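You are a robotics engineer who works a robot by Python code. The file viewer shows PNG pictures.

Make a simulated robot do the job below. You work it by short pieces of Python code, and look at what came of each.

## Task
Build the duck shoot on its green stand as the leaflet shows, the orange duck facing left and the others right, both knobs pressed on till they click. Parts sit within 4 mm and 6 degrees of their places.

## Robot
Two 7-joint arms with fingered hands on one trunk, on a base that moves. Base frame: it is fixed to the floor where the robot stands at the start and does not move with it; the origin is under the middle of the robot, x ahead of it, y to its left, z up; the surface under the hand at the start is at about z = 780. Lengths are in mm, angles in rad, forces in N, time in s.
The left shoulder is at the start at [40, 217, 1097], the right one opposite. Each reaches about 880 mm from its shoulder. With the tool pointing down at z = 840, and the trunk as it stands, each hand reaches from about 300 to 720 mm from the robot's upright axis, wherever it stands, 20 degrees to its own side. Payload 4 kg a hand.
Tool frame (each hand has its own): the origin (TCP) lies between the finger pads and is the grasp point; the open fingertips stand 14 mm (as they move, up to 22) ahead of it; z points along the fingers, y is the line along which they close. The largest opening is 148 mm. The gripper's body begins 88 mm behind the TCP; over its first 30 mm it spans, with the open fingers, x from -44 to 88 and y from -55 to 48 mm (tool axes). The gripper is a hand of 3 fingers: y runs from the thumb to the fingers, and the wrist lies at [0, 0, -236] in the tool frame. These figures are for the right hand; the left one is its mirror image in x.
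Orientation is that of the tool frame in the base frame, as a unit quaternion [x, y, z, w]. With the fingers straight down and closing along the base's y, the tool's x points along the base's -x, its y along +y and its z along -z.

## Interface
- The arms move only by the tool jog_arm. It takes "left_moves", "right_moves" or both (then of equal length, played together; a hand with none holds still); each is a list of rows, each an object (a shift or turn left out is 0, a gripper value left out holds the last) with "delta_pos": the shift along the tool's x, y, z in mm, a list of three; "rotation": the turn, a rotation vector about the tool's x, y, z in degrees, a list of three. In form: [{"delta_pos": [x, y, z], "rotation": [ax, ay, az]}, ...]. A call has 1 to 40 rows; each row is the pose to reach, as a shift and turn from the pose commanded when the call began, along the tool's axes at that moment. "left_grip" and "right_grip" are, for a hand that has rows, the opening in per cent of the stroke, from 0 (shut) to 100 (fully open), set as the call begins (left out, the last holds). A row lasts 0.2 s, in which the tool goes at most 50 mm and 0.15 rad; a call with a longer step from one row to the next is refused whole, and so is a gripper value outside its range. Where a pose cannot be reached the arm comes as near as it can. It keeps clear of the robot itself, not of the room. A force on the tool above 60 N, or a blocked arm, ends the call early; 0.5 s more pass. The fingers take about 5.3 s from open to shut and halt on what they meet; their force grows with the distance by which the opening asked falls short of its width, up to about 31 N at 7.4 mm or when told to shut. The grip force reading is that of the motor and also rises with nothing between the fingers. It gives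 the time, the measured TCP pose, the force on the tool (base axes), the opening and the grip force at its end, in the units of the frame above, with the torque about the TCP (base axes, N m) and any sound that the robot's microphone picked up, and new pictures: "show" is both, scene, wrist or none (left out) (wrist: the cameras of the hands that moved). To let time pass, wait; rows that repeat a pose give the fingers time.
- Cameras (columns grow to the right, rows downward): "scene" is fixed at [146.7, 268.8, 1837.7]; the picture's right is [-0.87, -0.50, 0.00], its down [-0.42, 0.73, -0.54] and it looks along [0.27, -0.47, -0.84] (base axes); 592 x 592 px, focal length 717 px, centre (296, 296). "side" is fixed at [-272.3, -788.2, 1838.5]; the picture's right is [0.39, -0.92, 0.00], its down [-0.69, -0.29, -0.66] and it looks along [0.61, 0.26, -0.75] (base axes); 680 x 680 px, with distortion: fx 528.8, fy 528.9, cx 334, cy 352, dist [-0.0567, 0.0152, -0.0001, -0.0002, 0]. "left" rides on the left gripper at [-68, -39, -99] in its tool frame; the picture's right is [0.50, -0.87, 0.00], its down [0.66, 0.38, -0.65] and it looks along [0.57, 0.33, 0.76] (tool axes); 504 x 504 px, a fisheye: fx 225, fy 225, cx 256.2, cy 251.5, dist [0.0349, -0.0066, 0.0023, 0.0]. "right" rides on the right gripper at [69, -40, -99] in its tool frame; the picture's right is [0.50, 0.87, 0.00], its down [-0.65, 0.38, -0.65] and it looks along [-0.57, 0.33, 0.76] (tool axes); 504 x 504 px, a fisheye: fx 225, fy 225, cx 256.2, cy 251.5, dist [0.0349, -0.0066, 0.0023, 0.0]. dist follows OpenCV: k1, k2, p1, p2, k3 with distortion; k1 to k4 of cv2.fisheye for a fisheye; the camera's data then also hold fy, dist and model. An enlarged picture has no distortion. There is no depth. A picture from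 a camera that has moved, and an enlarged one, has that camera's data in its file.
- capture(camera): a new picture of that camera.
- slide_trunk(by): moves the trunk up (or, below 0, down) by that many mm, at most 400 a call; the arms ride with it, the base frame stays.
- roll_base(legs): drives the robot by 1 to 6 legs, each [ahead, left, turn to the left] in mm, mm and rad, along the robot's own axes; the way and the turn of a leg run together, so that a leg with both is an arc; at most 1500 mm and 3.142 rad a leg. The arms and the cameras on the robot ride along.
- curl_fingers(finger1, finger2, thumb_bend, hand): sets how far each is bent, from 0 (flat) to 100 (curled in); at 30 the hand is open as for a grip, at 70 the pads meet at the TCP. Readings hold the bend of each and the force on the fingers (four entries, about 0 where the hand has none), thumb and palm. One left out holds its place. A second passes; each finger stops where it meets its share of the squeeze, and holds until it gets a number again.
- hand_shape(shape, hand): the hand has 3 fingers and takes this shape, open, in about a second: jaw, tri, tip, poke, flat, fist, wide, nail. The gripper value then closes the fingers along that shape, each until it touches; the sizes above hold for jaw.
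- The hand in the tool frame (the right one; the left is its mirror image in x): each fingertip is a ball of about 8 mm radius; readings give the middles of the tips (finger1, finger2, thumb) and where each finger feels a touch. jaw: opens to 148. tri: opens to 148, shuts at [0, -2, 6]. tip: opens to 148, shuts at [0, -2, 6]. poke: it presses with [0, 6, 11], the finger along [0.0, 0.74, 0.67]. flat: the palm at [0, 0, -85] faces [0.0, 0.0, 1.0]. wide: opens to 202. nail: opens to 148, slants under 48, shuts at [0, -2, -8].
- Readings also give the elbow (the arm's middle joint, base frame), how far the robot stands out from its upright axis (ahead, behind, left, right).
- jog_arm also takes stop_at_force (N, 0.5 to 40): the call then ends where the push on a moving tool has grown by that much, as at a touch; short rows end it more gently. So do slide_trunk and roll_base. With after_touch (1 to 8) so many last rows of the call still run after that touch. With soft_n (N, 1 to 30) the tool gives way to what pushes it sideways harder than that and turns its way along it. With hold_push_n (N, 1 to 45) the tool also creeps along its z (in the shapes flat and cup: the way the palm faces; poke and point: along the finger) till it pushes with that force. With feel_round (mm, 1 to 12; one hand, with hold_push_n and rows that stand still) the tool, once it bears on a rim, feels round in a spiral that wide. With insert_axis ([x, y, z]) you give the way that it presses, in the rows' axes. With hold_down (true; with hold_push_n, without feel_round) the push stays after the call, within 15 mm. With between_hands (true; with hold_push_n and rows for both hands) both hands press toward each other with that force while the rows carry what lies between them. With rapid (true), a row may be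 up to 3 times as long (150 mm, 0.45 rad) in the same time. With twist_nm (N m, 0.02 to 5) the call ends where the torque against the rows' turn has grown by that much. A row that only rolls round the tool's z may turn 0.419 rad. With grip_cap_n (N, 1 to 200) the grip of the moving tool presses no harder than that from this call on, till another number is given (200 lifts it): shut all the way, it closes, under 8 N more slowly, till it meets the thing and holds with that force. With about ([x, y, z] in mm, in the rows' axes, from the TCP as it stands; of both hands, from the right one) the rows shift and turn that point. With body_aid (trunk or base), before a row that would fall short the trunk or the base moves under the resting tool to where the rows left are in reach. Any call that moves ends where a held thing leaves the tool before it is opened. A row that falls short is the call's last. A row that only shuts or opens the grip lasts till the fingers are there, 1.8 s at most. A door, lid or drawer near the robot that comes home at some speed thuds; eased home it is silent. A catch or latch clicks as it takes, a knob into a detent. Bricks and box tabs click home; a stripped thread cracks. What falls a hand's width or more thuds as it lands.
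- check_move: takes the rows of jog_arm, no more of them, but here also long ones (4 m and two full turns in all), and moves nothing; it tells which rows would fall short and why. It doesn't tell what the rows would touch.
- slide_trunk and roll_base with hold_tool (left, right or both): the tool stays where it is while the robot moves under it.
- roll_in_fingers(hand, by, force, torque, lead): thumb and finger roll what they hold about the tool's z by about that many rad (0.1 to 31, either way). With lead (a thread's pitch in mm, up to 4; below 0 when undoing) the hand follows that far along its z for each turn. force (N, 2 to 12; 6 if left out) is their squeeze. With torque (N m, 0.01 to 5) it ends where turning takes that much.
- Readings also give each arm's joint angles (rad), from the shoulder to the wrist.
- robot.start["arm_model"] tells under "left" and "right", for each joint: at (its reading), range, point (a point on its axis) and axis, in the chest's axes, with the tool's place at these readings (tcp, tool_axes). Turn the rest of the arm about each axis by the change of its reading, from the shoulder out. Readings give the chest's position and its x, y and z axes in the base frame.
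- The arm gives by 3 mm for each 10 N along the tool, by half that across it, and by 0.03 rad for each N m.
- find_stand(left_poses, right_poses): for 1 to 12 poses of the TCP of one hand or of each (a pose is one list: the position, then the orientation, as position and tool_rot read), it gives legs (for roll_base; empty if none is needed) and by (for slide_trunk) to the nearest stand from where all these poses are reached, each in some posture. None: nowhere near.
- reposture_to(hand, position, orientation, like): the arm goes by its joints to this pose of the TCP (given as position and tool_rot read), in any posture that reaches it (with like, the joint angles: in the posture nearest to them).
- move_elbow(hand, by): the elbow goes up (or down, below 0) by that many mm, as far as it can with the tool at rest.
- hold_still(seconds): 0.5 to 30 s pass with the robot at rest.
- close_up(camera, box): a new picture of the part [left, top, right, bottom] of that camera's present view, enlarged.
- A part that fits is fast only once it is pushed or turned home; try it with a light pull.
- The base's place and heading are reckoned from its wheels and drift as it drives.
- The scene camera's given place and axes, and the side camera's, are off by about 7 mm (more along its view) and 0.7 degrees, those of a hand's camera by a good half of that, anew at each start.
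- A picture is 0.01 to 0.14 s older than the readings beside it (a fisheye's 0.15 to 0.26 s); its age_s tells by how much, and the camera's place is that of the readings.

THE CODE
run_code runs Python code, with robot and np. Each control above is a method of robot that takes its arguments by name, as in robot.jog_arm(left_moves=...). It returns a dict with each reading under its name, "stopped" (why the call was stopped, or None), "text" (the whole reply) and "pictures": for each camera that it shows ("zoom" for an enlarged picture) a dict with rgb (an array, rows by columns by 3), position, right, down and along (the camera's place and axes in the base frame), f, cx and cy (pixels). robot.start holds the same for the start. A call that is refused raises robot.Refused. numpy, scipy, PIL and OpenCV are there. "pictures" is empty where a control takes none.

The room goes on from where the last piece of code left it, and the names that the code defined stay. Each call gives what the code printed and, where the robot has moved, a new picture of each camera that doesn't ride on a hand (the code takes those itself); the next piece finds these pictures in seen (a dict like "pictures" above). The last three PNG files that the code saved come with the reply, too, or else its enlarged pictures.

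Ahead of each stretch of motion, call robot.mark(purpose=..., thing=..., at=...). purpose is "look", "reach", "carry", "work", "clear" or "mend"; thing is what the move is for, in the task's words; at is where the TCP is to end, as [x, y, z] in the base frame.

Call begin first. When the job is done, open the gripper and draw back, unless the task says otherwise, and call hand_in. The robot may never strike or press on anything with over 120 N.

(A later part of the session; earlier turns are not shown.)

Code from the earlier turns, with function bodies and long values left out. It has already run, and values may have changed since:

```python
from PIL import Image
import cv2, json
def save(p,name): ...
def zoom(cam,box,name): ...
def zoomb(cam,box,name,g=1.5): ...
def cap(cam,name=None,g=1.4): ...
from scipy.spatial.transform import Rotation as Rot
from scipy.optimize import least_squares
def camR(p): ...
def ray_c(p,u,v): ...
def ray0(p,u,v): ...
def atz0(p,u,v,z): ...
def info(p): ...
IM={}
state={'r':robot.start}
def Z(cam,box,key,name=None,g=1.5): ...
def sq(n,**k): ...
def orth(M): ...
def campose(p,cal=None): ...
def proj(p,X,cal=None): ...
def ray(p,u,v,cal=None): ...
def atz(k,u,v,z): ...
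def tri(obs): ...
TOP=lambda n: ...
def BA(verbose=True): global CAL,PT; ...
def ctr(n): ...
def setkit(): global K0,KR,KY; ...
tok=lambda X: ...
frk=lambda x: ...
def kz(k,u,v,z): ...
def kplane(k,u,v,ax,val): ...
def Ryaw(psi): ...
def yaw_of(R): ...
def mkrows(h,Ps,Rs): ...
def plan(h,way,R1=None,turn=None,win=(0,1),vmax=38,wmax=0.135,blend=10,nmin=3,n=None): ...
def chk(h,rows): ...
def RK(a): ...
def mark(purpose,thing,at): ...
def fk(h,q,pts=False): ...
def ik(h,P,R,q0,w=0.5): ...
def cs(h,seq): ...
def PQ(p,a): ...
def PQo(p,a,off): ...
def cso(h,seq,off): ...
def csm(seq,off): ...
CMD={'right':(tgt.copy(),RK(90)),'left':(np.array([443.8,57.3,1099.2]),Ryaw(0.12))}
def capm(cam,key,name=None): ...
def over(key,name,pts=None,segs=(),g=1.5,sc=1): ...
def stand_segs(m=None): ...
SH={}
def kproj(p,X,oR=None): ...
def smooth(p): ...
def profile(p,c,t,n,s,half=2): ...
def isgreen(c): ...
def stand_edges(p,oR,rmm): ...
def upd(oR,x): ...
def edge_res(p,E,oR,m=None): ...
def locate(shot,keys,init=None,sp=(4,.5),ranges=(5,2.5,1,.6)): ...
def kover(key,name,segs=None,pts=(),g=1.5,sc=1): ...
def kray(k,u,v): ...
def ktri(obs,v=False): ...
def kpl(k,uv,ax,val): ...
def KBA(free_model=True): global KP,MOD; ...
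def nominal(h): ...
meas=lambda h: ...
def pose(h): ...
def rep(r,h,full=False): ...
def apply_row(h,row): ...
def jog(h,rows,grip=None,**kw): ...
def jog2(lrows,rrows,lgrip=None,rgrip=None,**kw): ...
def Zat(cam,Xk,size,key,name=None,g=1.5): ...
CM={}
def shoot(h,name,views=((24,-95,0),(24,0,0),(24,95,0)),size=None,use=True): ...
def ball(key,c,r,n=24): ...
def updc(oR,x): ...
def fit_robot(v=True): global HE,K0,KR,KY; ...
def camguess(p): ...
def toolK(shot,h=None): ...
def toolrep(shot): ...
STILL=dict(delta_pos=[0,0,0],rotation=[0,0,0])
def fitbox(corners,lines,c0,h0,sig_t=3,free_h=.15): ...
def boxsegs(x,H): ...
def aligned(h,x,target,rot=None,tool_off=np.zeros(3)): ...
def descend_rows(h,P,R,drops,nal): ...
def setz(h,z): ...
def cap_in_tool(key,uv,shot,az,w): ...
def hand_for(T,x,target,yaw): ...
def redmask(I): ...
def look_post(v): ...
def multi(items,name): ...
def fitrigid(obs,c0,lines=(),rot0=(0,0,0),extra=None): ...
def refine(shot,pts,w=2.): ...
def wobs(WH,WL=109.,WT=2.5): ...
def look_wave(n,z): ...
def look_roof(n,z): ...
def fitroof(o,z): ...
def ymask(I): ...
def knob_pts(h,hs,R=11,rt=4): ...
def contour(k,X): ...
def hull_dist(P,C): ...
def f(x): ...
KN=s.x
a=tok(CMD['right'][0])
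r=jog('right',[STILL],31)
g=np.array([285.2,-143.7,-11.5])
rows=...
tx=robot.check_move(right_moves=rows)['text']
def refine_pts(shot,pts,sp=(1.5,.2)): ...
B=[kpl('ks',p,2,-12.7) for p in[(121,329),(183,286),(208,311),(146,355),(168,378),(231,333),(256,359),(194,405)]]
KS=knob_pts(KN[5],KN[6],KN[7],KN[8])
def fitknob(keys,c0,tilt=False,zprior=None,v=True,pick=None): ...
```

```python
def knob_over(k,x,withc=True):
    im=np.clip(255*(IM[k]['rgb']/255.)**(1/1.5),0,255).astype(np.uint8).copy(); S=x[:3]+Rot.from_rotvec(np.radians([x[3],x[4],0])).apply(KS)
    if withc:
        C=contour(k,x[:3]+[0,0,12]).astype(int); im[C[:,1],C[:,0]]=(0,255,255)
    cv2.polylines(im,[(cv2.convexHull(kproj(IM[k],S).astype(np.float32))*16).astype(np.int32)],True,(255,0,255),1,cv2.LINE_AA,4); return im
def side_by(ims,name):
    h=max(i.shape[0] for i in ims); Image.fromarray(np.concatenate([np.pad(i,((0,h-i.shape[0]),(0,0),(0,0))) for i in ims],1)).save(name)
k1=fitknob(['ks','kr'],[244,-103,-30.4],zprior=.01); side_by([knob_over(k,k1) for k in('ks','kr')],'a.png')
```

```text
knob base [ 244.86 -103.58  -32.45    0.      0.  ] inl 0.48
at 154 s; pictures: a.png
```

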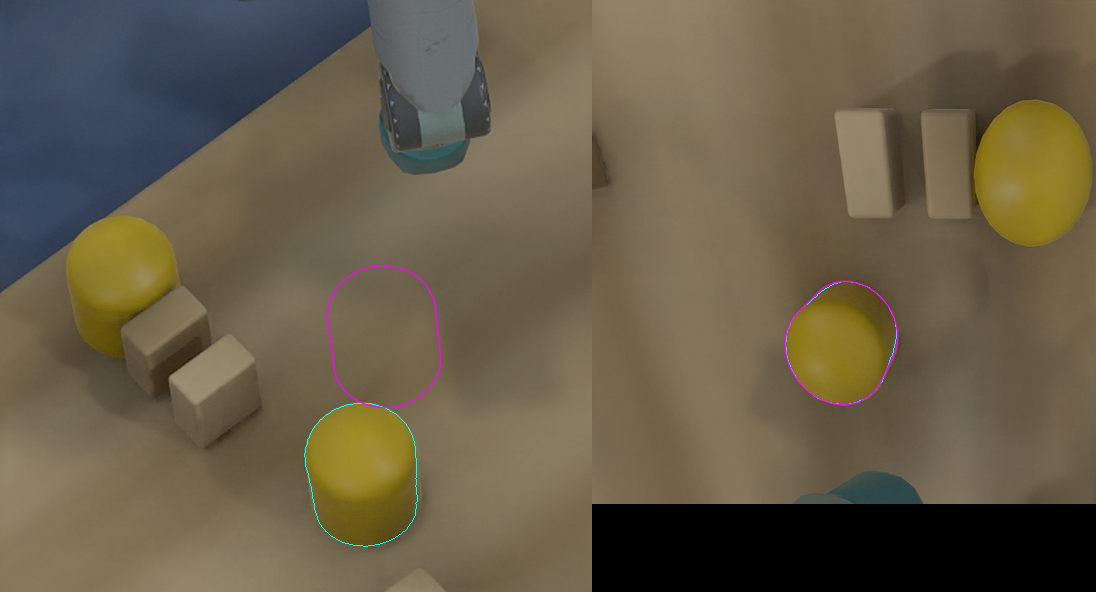

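```python
print(fitknob(['ks'],[222,-85,-30.4],zprior=.01))
rep(robot.hold_still(seconds=1.0),'right'); print(state['r']['text'][:120])
def newshot(h,n):
    state['shot'+h]=n; p=capm(h,'_'+h); p['t']=state['r']['clock']; p['shot']=n; SH[n]=camguess(p); CM[n]=(h,*pose(h),*meas(h))
newshot('right','R22'); Zat('scene',(235,-80,-18),90,'ks','a.png'); Zat('right',(235,-80,-15),150,'kr','b.png');
```

```text
knob base [222.2  -79.54 -30.4   -0.     0.  ] inl 0.89
[222.2  -79.54 -30.4   -0.     0.  ]
t=154.5 stop=None right kit=[ 285.53 -144.67   21.02] cmd=[ 285.2 -143.7   22.5] yawK=-119.66 zaxK=[-0.34 -0.13] F=[ 0.09 -0.6   0.5 ] T=[0. 0. 0.] w=45.0 g=0.0
  tips [[26.5, 16.6, 6.2], [-25.8, 15.1, 6.0], [0.7, -30.3, 6.7]] ff [0.1, 0.0, 0.0, 0.0, 0.1, 0.0] q [1.744, 0.576, -2.004, 1.164, -1.765, 1.58, -2.262]
  extra {'left_mean force': [-0.17, -0.07, -0.29], 'right_mean force': [-0.06, -0.06, 0.15]}
clock: 154.5
left_position: [486.2, 215.2, 1077.9]
left_tool_rot: [-0.592, 0.806, 0.0, 0.0]
left_ft_force: [0.2, -0.1, 0
at 155 s; pictures: scene, side, a.png, b.png
```

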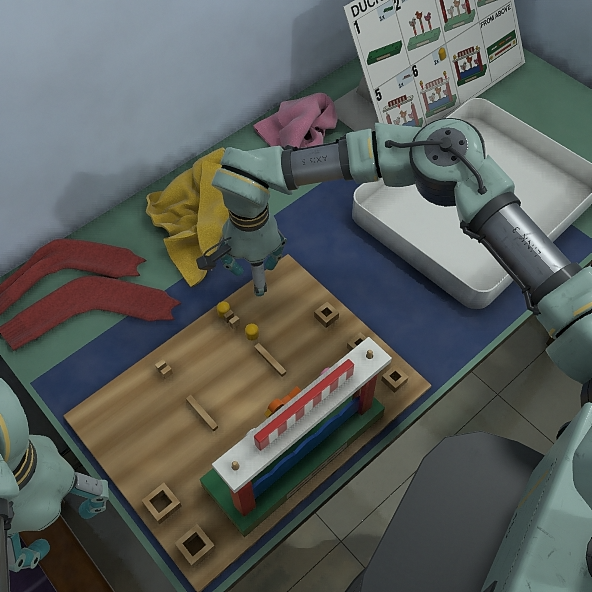

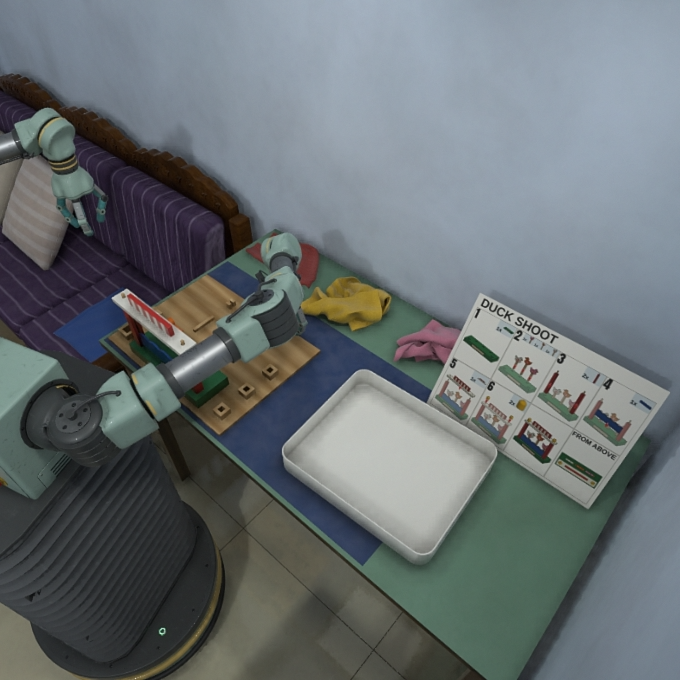

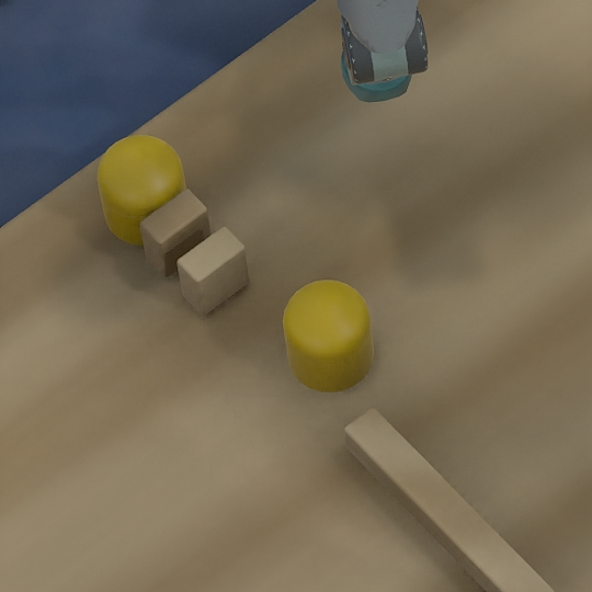

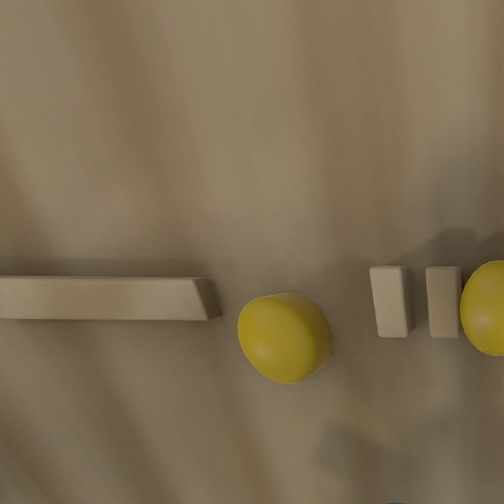

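```python
refine_pts('R22',[('kr',X,uv) for X,uv in zip(B,[(458,266),(457,338),(429,338),(426,266),(402,266),(406,338),(378,338),(370,266)])]); toolrep('R22')
k1=fitknob(['ks','kr'],[222.2,-79.5,-30.4],zprior=.3); print('bar',kpl('ks',(344,429),2,-21),kpl('ks',(374,407),2,-21))
g=np.array([k1[0]+.3,k1[1],-10.0])
rows=plan('right',[frk(g+[0,0,36]),frk(g)],RK(180),turn=-60,win=(0,.68),vmax=14,blend=5); tx=robot.check_move(right_moves=rows)['text']; print(len(rows),tx); print(tok(state['plan'][-7:]).round(1).tolist())
if 'every row' in tx and np.hypot(k1[0]-222.2,k1[1]+79.5)<2:
    mark('reach','yellow knob',frk(g)); jog('right',rows+[rows[-1]],28)
    newshot('right','R23'); toolrep('R23'); Zat('scene',(222,-80,0),90,'ks','a.png'); Z('right',[170,130,340,300],'kr','b.png')['shot']='R23'
```

```text
R22 [-0.22  0.53 -2.07  0.04  0.02 -0.02] [-1.18  1.74  0.51 -1.39  1.51 -1.39  0.64  1.26 -1.89  0.76  0.49 -0.79  1.13 -1.39 -0.94  0.3 ]
R22 tool seen at [ 284.77 -143.24   20.35] minus cmd [-0.43  0.46 -2.15] rot err [-0.    0.26  0.31] minus meas [-0.76  1.43 -0.67]
knob base [222.37 -79.65 -30.62  -0.     0.  ] inl 0.89
bar [199.   -65.49 -21.  ] [198.81 -75.11 -21.  ]
15 every row is in reach
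right fingertips at the last pose, as now bent (base frame): [[549.0, -226.0, 803.0], [499.0, -209.0, 803.0], [538.0, -173.0, 803.0]]
[[238.3, -95.7, 25.1], [231.2, -88.3, 25.5], [223.4, -80.4, 22.6], [222.7, -79.6, 9.6], [222.7, -79.6, -1.3], [222.7, -79.6, -7.8], [222.7, -79.6, -10.0]]
t=157.9 stop=None right kit=[222.16 -78.98 -10.68] cmd=[222.67 -79.65 -10.  ] yawK=-179.86 zaxK=[-0.32 -0.17] F=[-0.29 -0.41  0.2 ] T=[-0.01  0.01  0.  ] w=40.7 g=0.1
  tips [[24.4, 13.4, 5.3], [-24.6, 13.6, 5.6], [-0.2, -28.6, 5.9]] ff [0.0, 0.1, 0.0, 0.0, 0.0, 0.0] q [1.669, 0.543, -1.915, 1.41, -1.89, 1.545, -0.888]
  extra {"right joints allow a turn about the tool's z of": [4.363, -2.094]}
R23 tool seen at [223.54 -78.65  -9.9 ] minus cmd [0.86 1.   0.1 ] rot err [-0.24  0.34  0.26] minus meas [1.38 0.34 0.78]
at 158 s; pictures: scene, side, a.png, b.png
```

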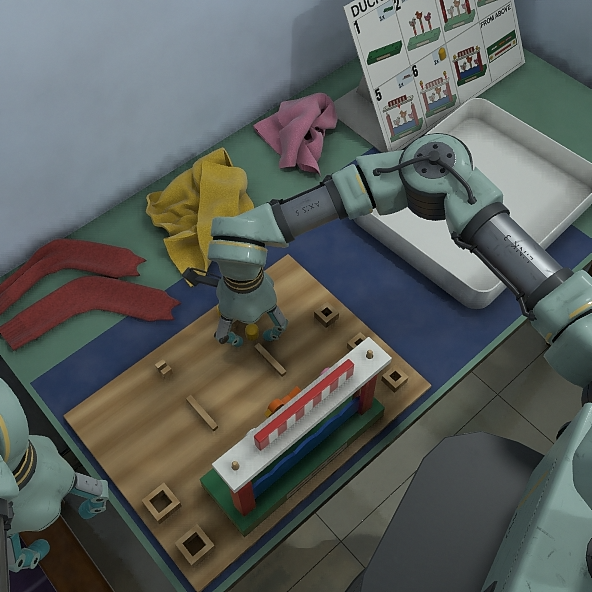

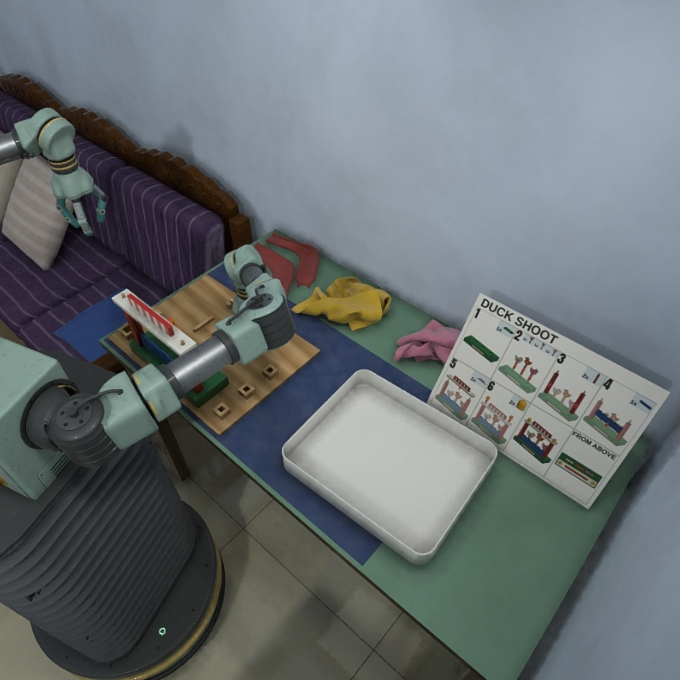

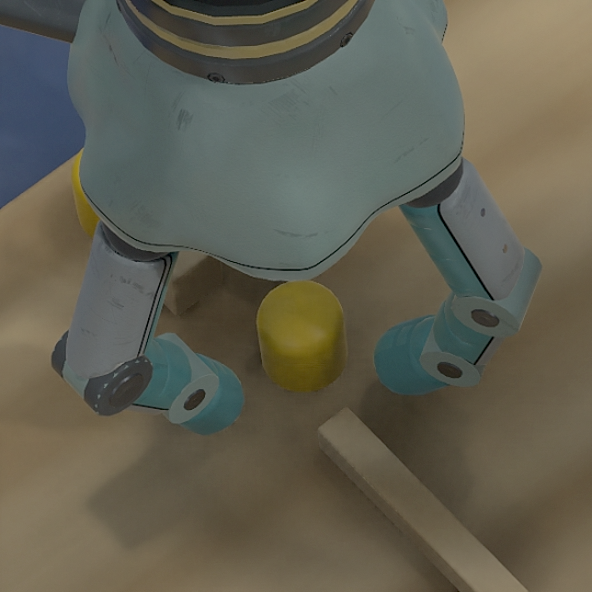

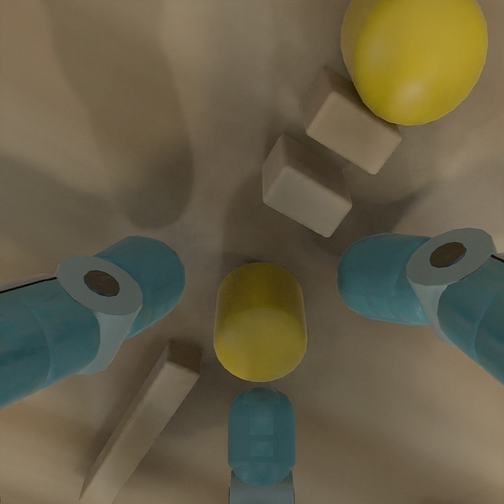

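```python
IM['kr0']=IM['kr']
r=jog('right',[STILL],0,grip_cap_n=24)
newshot('right','R24'); Zat('scene',(222,-80,0),90,'ks','a.png'); Z('right',[206,180,306,280],'kr','b.png')['shot']='R24'
kk=fitknob(['ks'],k1[:3],tilt=True,zprior=.5)
```

```text
t=159.6 stop=None right kit=[222.06 -79.01 -10.88] cmd=[222.67 -79.65 -10.  ] yawK=-179.86 zaxK=[-0.32 -0.17] F=[-0.5   0.26  0.2 ] T=[-0.   -0.03 -0.02] w=18.6 g=24.4
  tips [[13.9, 7.7, 4.6], [-13.0, 6.5, 5.1], [0.1, -15.8, 4.9]] ff [22.8, 21.3, 0.1, 0.1, 22.1, 0.1] q [1.669, 0.543, -1.915, 1.41, -1.89, 1.545, -0.887]
  extra {'left_mean force': [0.2, -0.13, -0.14], 'right_mean force': [0.01, -0.06, 0.04], 'right_touch': [[9.9, 6.3, 3.3], [-8.0, 6.1, 4.4], [-0.1, -10.1, 2.8]], "right joints allow a turn about the tool's z of": [4.363, -2.094]}
knob base [225.76 -80.33 -30.71  -1.02  -3.16] inl 0.43
at 160 s; pictures: scene, side, a.png, b.png
```

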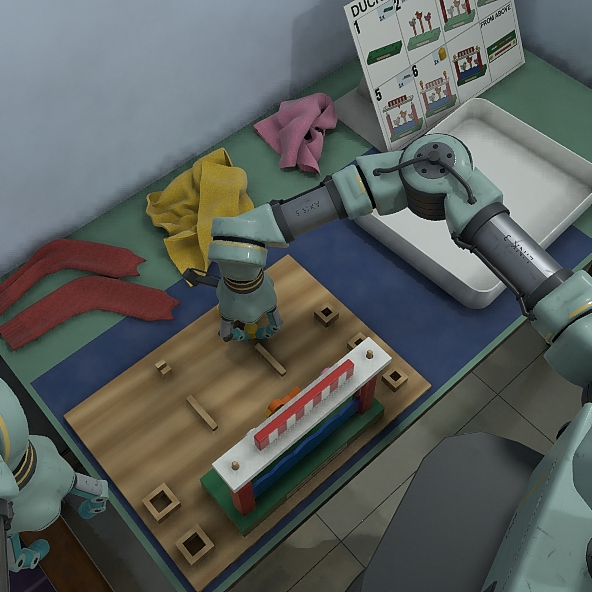

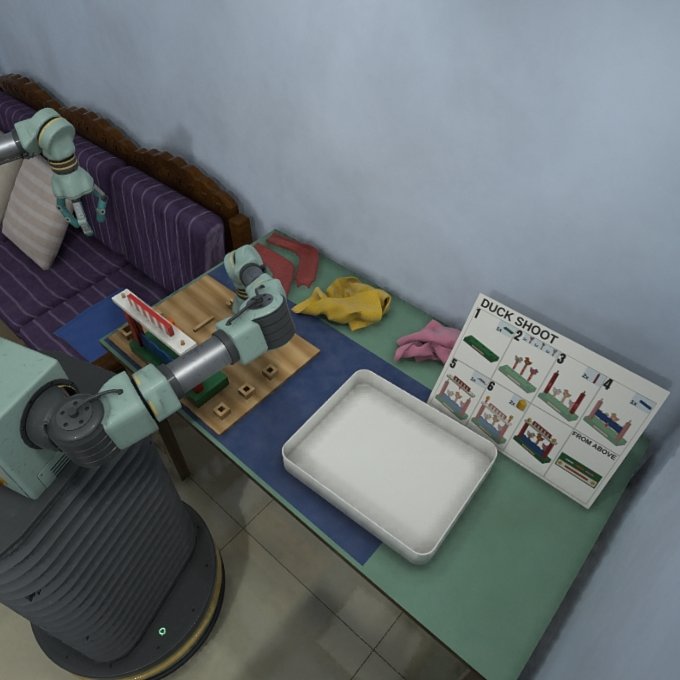

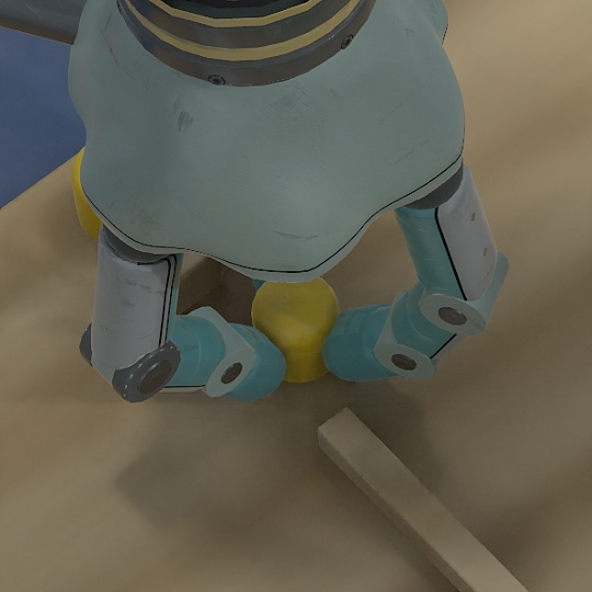

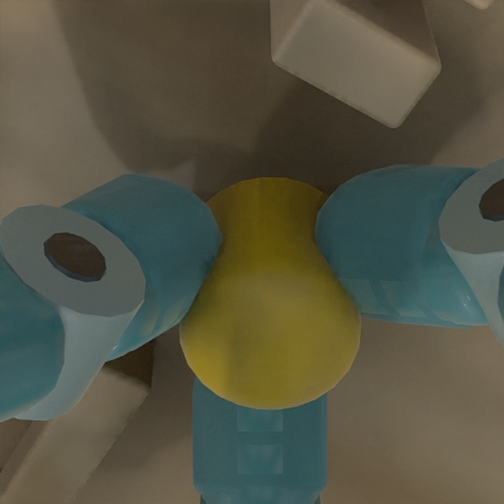

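```python
a=tok(CMD['right'][0]); P=np.array([-0.5,115.6,201.])
rows=plan('right',[frk(a+[0,0,70]),frk((120,35,205)),frk(P+[10,-4,24]),frk(P)],RK(180),vmax=32,blend=14); tx=robot.check_move(right_moves=rows)['text']; print(len(rows),tx); print(tok(state['plan'][-9:]).round().tolist())
def look_knob(n,v,z):
    shoot('left','L'+n,use=False); newshot('right','R'+n)
    Zat('scene',(0,v,z),50,'ks'); Zat('side',(0,v,z),45,'kd'); multi(['ks','kd'],'a.png')
    Zat('left',(0,v,z),60,'kl'); Zat('right',(0,v,z),110,'kr'); multi(['kl','kr'],'b.png')
if 'every row' in tx:
    mark('carry','yellow knob',frk((0,115.6,181))); jog('right',rows+[rows[-1]]*3)
    look_knob('25',115,180)
```

```text
17 every row is in reach
right fingertips at the last pose, as now bent (base frame): [[386.0, 39.0, 1016.0], [360.0, 48.0, 1016.0], [379.0, 65.0, 1016.0]]
[[143.0, 10.0, 173.0], [127.0, 27.0, 194.0], [106.0, 44.0, 207.0], [81.0, 62.0, 212.0], [56.0, 79.0, 217.0], [31.0, 97.0, 221.0], [10.0, 110.0, 218.0], [2.0, 115.0, 206.0], [-0.0, 116.0, 201.0]]
t=164.4 stop=None right kit=[  1.11 116.65 201.32] cmd=[ -0.5 115.6 201. ] yawK=-179.86 zaxK=[-0.32 -0.17] F=[ 0.42  0.34 -0.3 ] T=[-0.04 -0.02  0.  ] w=18.6 g=24.3
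  tips [[13.9, 7.7, 4.6], [-11.5, 7.2, 5.2], [0.1, -15.8, 4.9]] ff [23.5, 21.0, 0.1, 0.1, 22.0, 0.0] q [2.035, 0.106, -1.648, 1.632, -1.693, 1.845, -0.356]
  extra {'left_mean force': [0.07, 0.22, 0.3], 'right_mean force': [-0.07, -0.02, 0.37], 'right_touch': [[10.7, 5.8, 3.6], [-7.7, 6.2, 4.3], [0.4, -9.8, 3.4]], "right joints allow a turn about the tool's z of": [3.84, -2.618]}
L25 n 177 med px 0.28 dx [ 2.35 -1.4   6.62  0.4  -0.47 -0.21] sd [0.61 0.23 0.59 0.08 0.06 0.05] o [ 97.5  372.49 359.33]
at 164 s; pictures: scene, side, a.png, b.png
```

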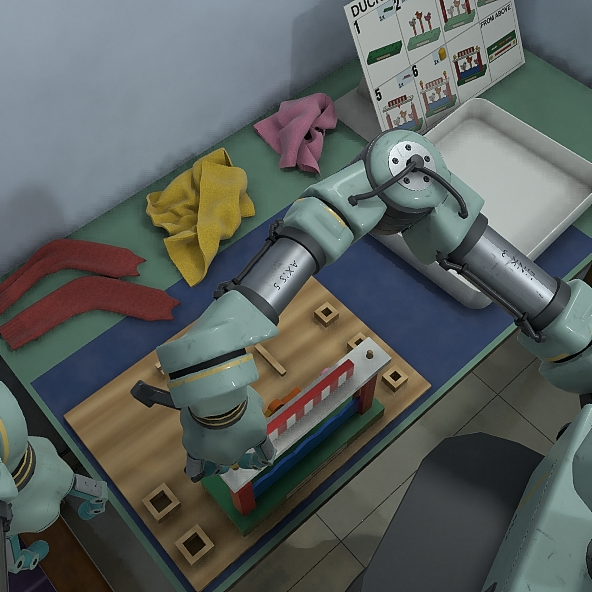

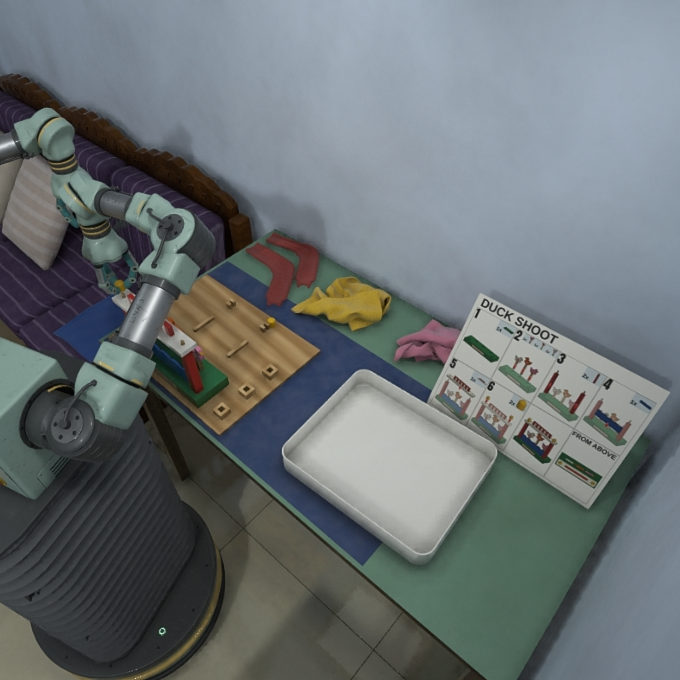

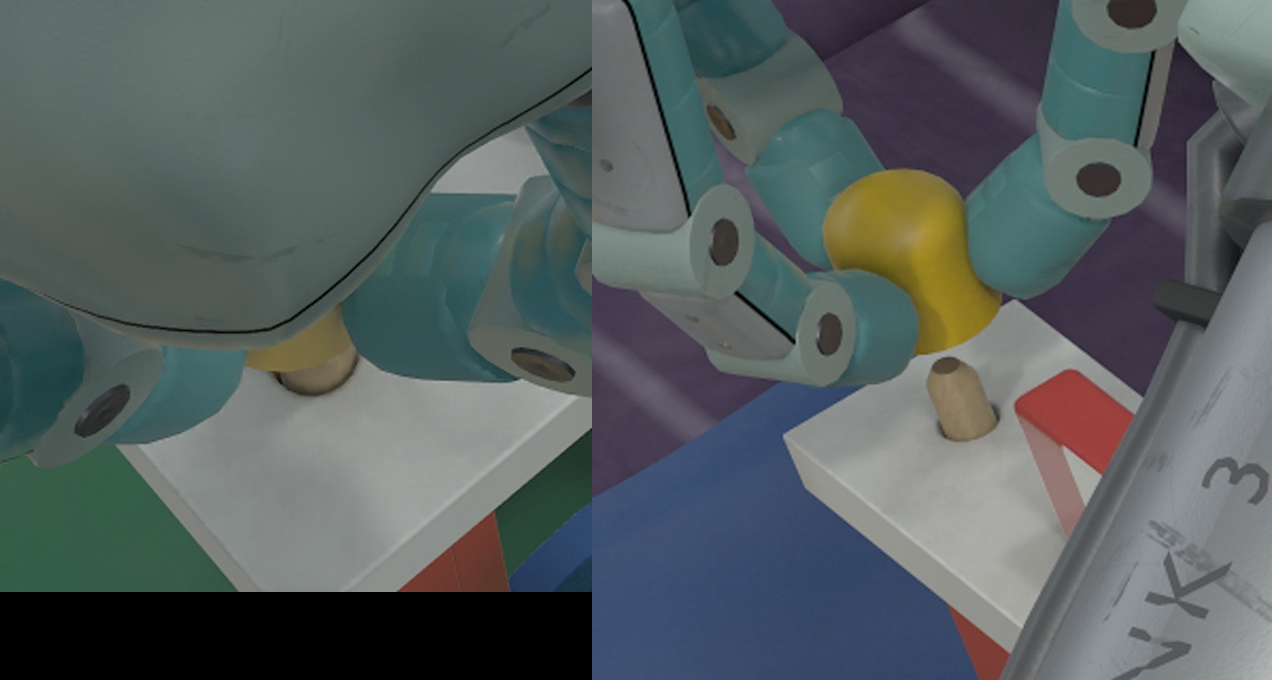

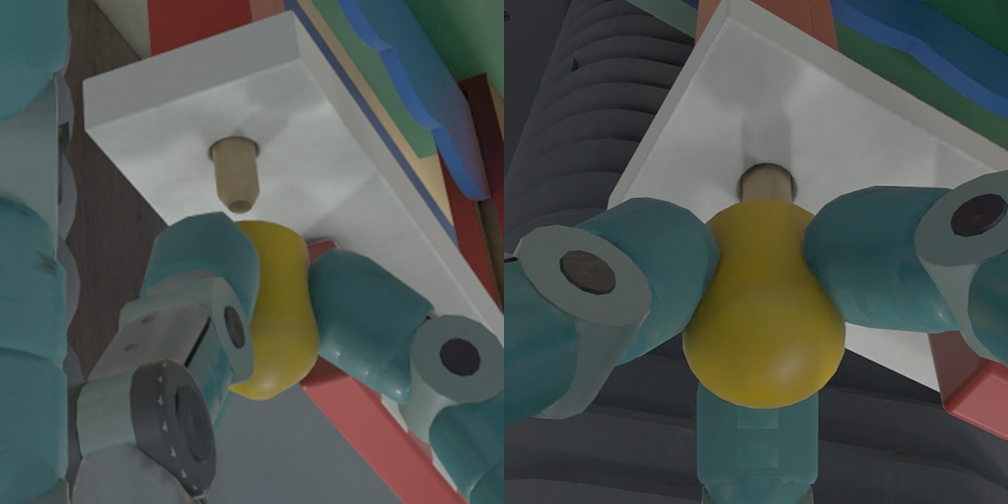

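```python
tip=ktri([('sl',(230,306)),('kd',(355,367))],True); cfl=ktri([('sl',(224,534)),('kd',(191,437))],True); cbl=ktri([('sl',(36,315)),('kd',(422,299))],True); hl=ktri([('sl',(236,336)),('kd',(376,420))],True); print(tip,cfl,cbl,hl)
refine('L25',[('kl',tip,(240,206)),('kl',cfl,(86,130)),('kl',cbl,(302,59)),('kl',hl,(233,151))],w=2)
refine_pts('R25',[('kr',cbl,(226,14)),('kr',hl,(263,187))])
def free_contour(k,X):
    C=contour(k,X); I=smooth(IM[k]); c=C.mean(0); T=np.roll(C,-4,0)-np.roll(C,4,0); N=np.c_[T[:,1],-T[:,0]]; N/=np.linalg.norm(N,axis=1)[:,None]+1e-9
    if ((C-c)*N).sum()<0: N=-N
    return C,N
def fitknob2(obs,c0,st=4):
    """obs: key -> list of boxes (x0,y0,x1,y1) holding the knob's own outline"""
    Cs={}
    for k,bs in obs.items():
        C=contour(k,np.array(c0)+[0,0,12]); m=np.zeros(len(C),bool)
        for x0,y0,x1,y1 in bs: m|=(C[:,0]>=x0)&(C[:,0]<=x1)&(C[:,1]>=y0)&(C[:,1]<=y1)
        Cs[k]=C[m][::2]
    def f(x):
        S=x[:3]+Rot.from_rotvec(np.radians([x[3],x[4],0])).apply(KS)
        return np.concatenate([hull_dist(kproj(IM[k],S),C)+.5 for k,C in Cs.items() if len(C)]+[x[3:5]/st])
    x=np.r_[c0,0,0]
    for fs in(8,2): s=least_squares(f,x,loss='soft_l1',f_scale=fs); x=s.x
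    print('knob base',x,'rms',round(float(np.sqrt((s.fun**2).mean())),2),{k:len(C) for k,C in Cs.items()}); return x
xk=fitknob2(dict(kd=[(225,160,372,255),(335,305,415,360)],kl=[(245,215,305,250),(235,370,320,405)],kr=[(212,190,305,225),(170,335,350,415)]),[2,116,183])
side_by([knob_over(k,xk,False) for k in('kd','kl','kr')],'a.png')
```

```text
miss [0.2 0.2]
  miss [0.38 0.38]
  miss [0.12 0.12]
  miss [0.12 0.12]
[  0.24 115.49 174.35] [-21.54 135.28 162.29] [ 22.03 135.49 162.5 ] [  0.16 115.77 162.65]
L25 [-1.24  1.91 -5.54 -0.5   0.27  0.04] [ 0.46 -1.93  0.14 -1.06 -3.35  0.25  0.26 -0.31]
R25 [-2.5   1.4   0.51 -0.07 -0.09 -0.07] [-0.85  0.41  0.55 -0.22]
knob base [  0.05 116.63 185.32  -0.19   1.35] rms 5.3 {'kd': 146, 'kl': 108, 'kr': 164}
at 164 s; pictures: a.png
```

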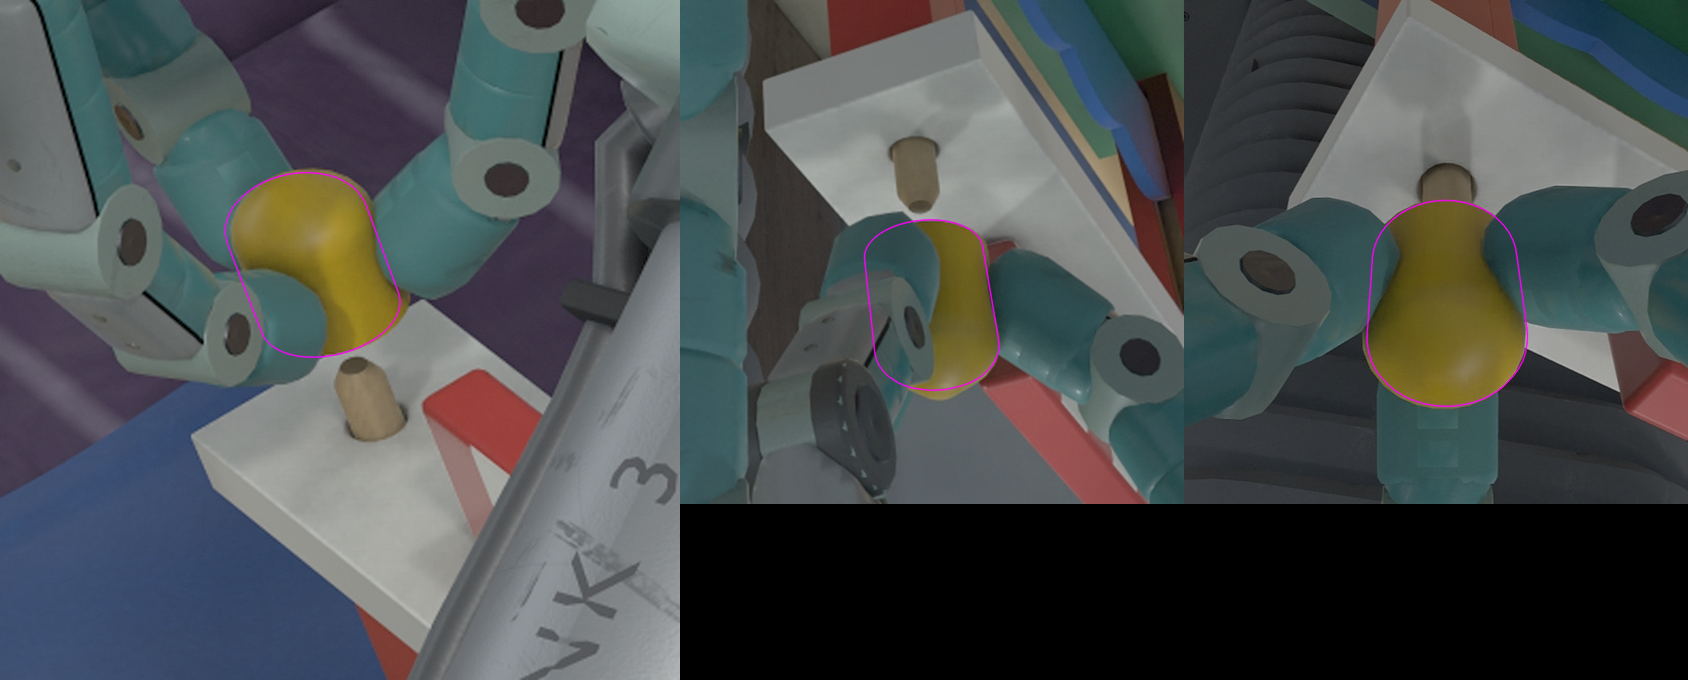

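```python
obsK=dict(kd=[(225,160,372,255),(335,305,415,360)],kl=[(245,215,305,250),(235,370,320,405)],kr=[(212,190,305,225),(170,335,350,415)])
def getC(obs,c0):
    Cs={}
    for k,bs in obs.items():
        C=contour(k,np.array(c0)+[0,0,12]); m=np.zeros(len(C),bool)
        for x0,y0,x1,y1 in bs: m|=(C[:,0]>=x0)&(C[:,0]<=x1)&(C[:,1]>=y0)&(C[:,1]<=y1)
        Cs[k]=C[m][::3]
    return Cs
for keys in(('kd','kl'),('kd','kr'),('kd','kl','kr')):
    Cs=getC({k:obsK[k] for k in keys},[1,116,184])
    def f(x):
        S=x[:3]+Rot.from_rotvec(np.radians([x[3],x[4],0])).apply(knob_pts(*x[5:9]))
        return np.concatenate([hull_dist(kproj(IM[k],S),C)+.5 for k,C in Cs.items()]+[x[3:5]/4,(x[5:9]-KN[5:9])/[1,2,.3,3]])
    s=least_squares(f,np.r_[xk,KN[5:9]],loss='soft_l1',f_scale=2); print(keys,s.x,np.sqrt((s.fun**2).mean()))
toolrep('R25')
```

```text
('kd', 'kl') [  1.23 117.45 185.31   6.54  -1.31  22.13  18.53  10.32   7.01] 5.275086869946797
('kd', 'kr') [ -0.06 116.22 184.74  -2.66   2.63  21.56  20.16  10.47   9.28] 3.1657524750686066
('kd', 'kl', 'kr') [  0.23 116.66 185.37   0.01   0.76  21.84  18.76  10.66   6.42] 5.157863517879481
R25 tool seen at [ -0.68 117.7  202.21] minus cmd [-0.18  2.1   1.21] rot err [-0.16  0.39  0.2 ] minus meas [-1.8   1.05  0.89]
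at 164 s; pictures: none, as the robot has not moved
```

```python
def fitknob3(Cs,c0):
    Cs={k:np.array(v,float) for k,v in Cs.items()}
    def f(x):
        S=x[:3]+Rot.from_rotvec(np.radians([x[3],x[4],0])).apply(knob_pts(*x[5:9]))
        return np.concatenate([hull_dist(kproj(IM[k],S),C) for k,C in Cs.items()]+[x[3:5]/4,(x[5:9]-[22.6,18.4,11,5])/[.5,1.5,.1,2]])
    s=least_squares(f,np.r_[c0,0,0,22.6,18.4,11,5],loss='soft_l1',f_scale=2); print(list(Cs),s.x,'rms',round(float(np.sqrt((s.fun**2).mean())),2)); return s.x
CK=dict(kd=[(232,230),(238,202),(262,181),(290,171),(322,170),(352,180),(368,197),(409,297),(403,318),(380,340),(350,351),(326,353)],kl=[(250,221),(275,223),(298,234),(305,245),(319,345),(312,368),(295,387),(275,397),(255,400),(237,394)],kr=[(212,216),(235,204),(260,200),(285,203),(308,215),(178,340),(186,372),(210,396),(260,408),(305,397),(331,372),(341,335)],ks=[(246,366),(280,372),(315,367),(345,353)])
for keys in(('kd','kl','ks'),('kd','kr','ks'),('kd','kl','kr','ks')): xk=fitknob3({k:CK[k] for k in keys},[0,116.6,185])
```

```text
['kd', 'kl', 'ks'] [  0.71 114.96 185.66  -4.43   1.15  23.9   16.28  10.9    4.76] rms 1.49
['kd', 'kr', 'ks'] [  0.99 115.02 185.37  -7.05  -0.95  22.8   19.38  10.87   5.38] rms 2.8
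['kd', 'kl', 'kr', 'ks'] [  0.88 114.94 185.61  -6.9   -1.08  22.82  17.87  10.91   6.87] rms 2.68
at 164 s; pictures: none, as the robot has not moved
```

```python
P=tok(CMD['right'][0])+[-.25,-.4,0]; R=KR.T@CMD['right'][1]
r=jog('right',descend_rows('right',P,R,[1.5,3,3,2]+[1.1]*17,2),stop_at_force=6)
Zat('side',(0,115,180),45,'kd','a.png'); Zat('left',(0,115,180),60,'kl','b.png');
```

```text
t=168.9 stop=stopped in row 20 (right hand): the force on the tool changed by as much as was asked; the commanded pose now lies on the row's line, as far along as the tool got right kit=[ -0.19 116.45 179.02] cmd=[ -0.75 115.2  172.8 ] yawK=-179.62 zaxK=[-0.43 -0.18] F=[-0.82  0.26  1.7 ] T=[0.01 0.04 0.  ] w=18.5 g=24.4
  tips [[13.9, 7.7, 4.6], [-11.4, 6.8, 4.6], [0.1, -15.8, 4.9]] ff [24.0, 21.3, 0.0, 0.0, 22.2, 0.0] q [1.995, 0.11, -1.66, 1.669, -1.717, 1.806, -0.311]
  extra {'right_touch': [[10.8, 5.8, 3.1], [-7.6, 6.2, 4.1], [0.4, -9.7, 2.1]], "right joints allow a turn about the tool's z of": [3.84, -2.618], 'heard': 'snap', 'stopped in row 20 (right hand)': "the force on the tool changed by as much as was asked; the commanded pose now lies on the row's line, as far along as the tool got"}
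at 169 s; pictures: scene, side, a.png, b.png
```

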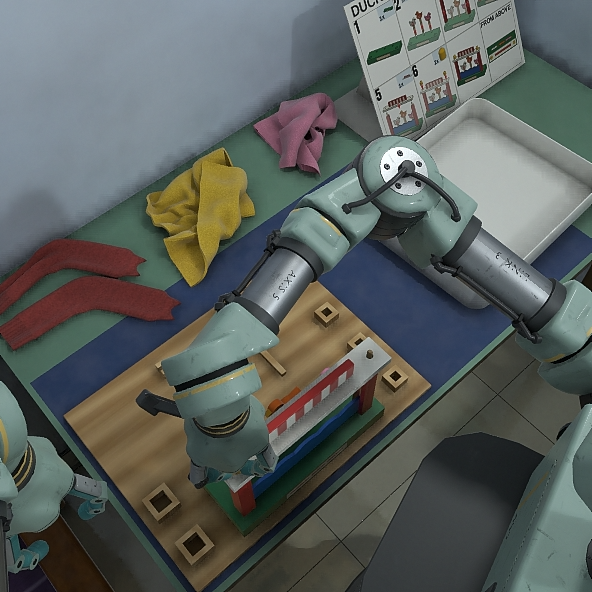

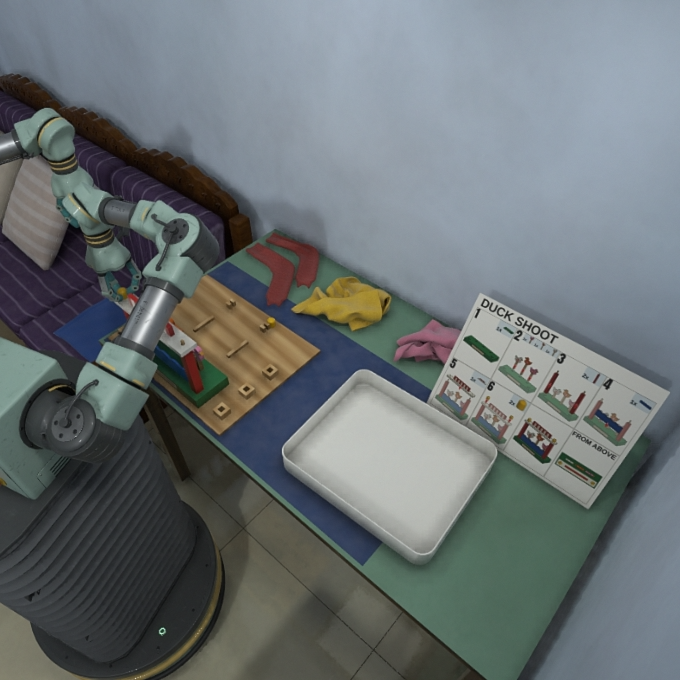

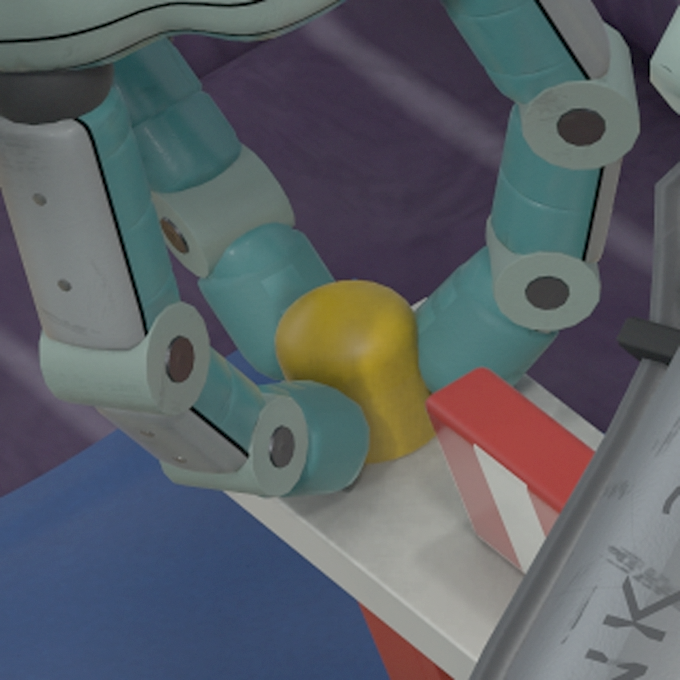

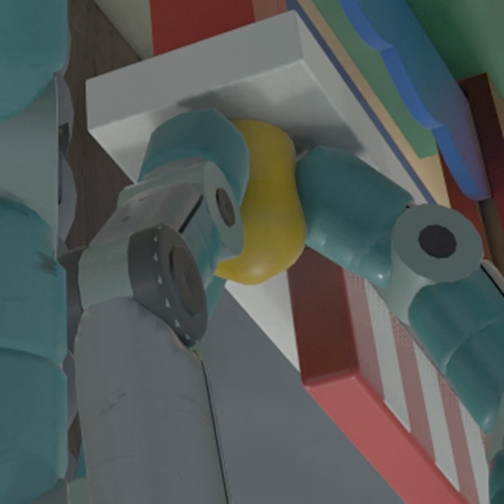

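```python
setz('right',178.6); IM['kl_0']=IM['kl']; IM['kd_0']=IM['kd']; P=tok(CMD['right'][0])
mark('work','yellow knob',frk(P+[0,0,3]))
r=jog('right',descend_rows('right',P,R,[-1,-1,-1,0,0,0],1))
Zat('side',(0,115,180),45,'kd'); Zat('left',(0,115,180),60,'kl'); multi(['kd_0','kd'],'a.png'); multi(['kl_0','kl'],'b.png')
```

```text
t=170.3 stop=None right kit=[ -1.72 115.02 181.42] cmd=[ -0.75 115.2  181.6 ] yawK=-179.50 zaxK=[-0.43 -0.19] F=[-0.16  0.16 -0.9 ] T=[ 0.03 -0.02  0.  ] w=18.5 g=23.8
  tips [[13.9, 7.7, 4.6], [-11.4, 6.8, 4.6], [0.1, -15.8, 4.9]] ff [24.2, 21.0, 0.0, 0.0, 22.2, 0.0] q [1.998, 0.11, -1.656, 1.672, -1.714, 1.808, -0.307]
  extra {'left_mean force': [-0.05, 0.24, -0.26], 'right_mean force': [-0.13, 0.25, -1.73], 'right_touch': [[11.5, 4.4, 3.5], [-7.2, 5.9, 4.1], [-0.5, -10.4, 2.9]], "right joints allow a turn about the tool's z of": [3.84, -2.618]}
at 170 s; pictures: scene, side, a.png, b.png
```

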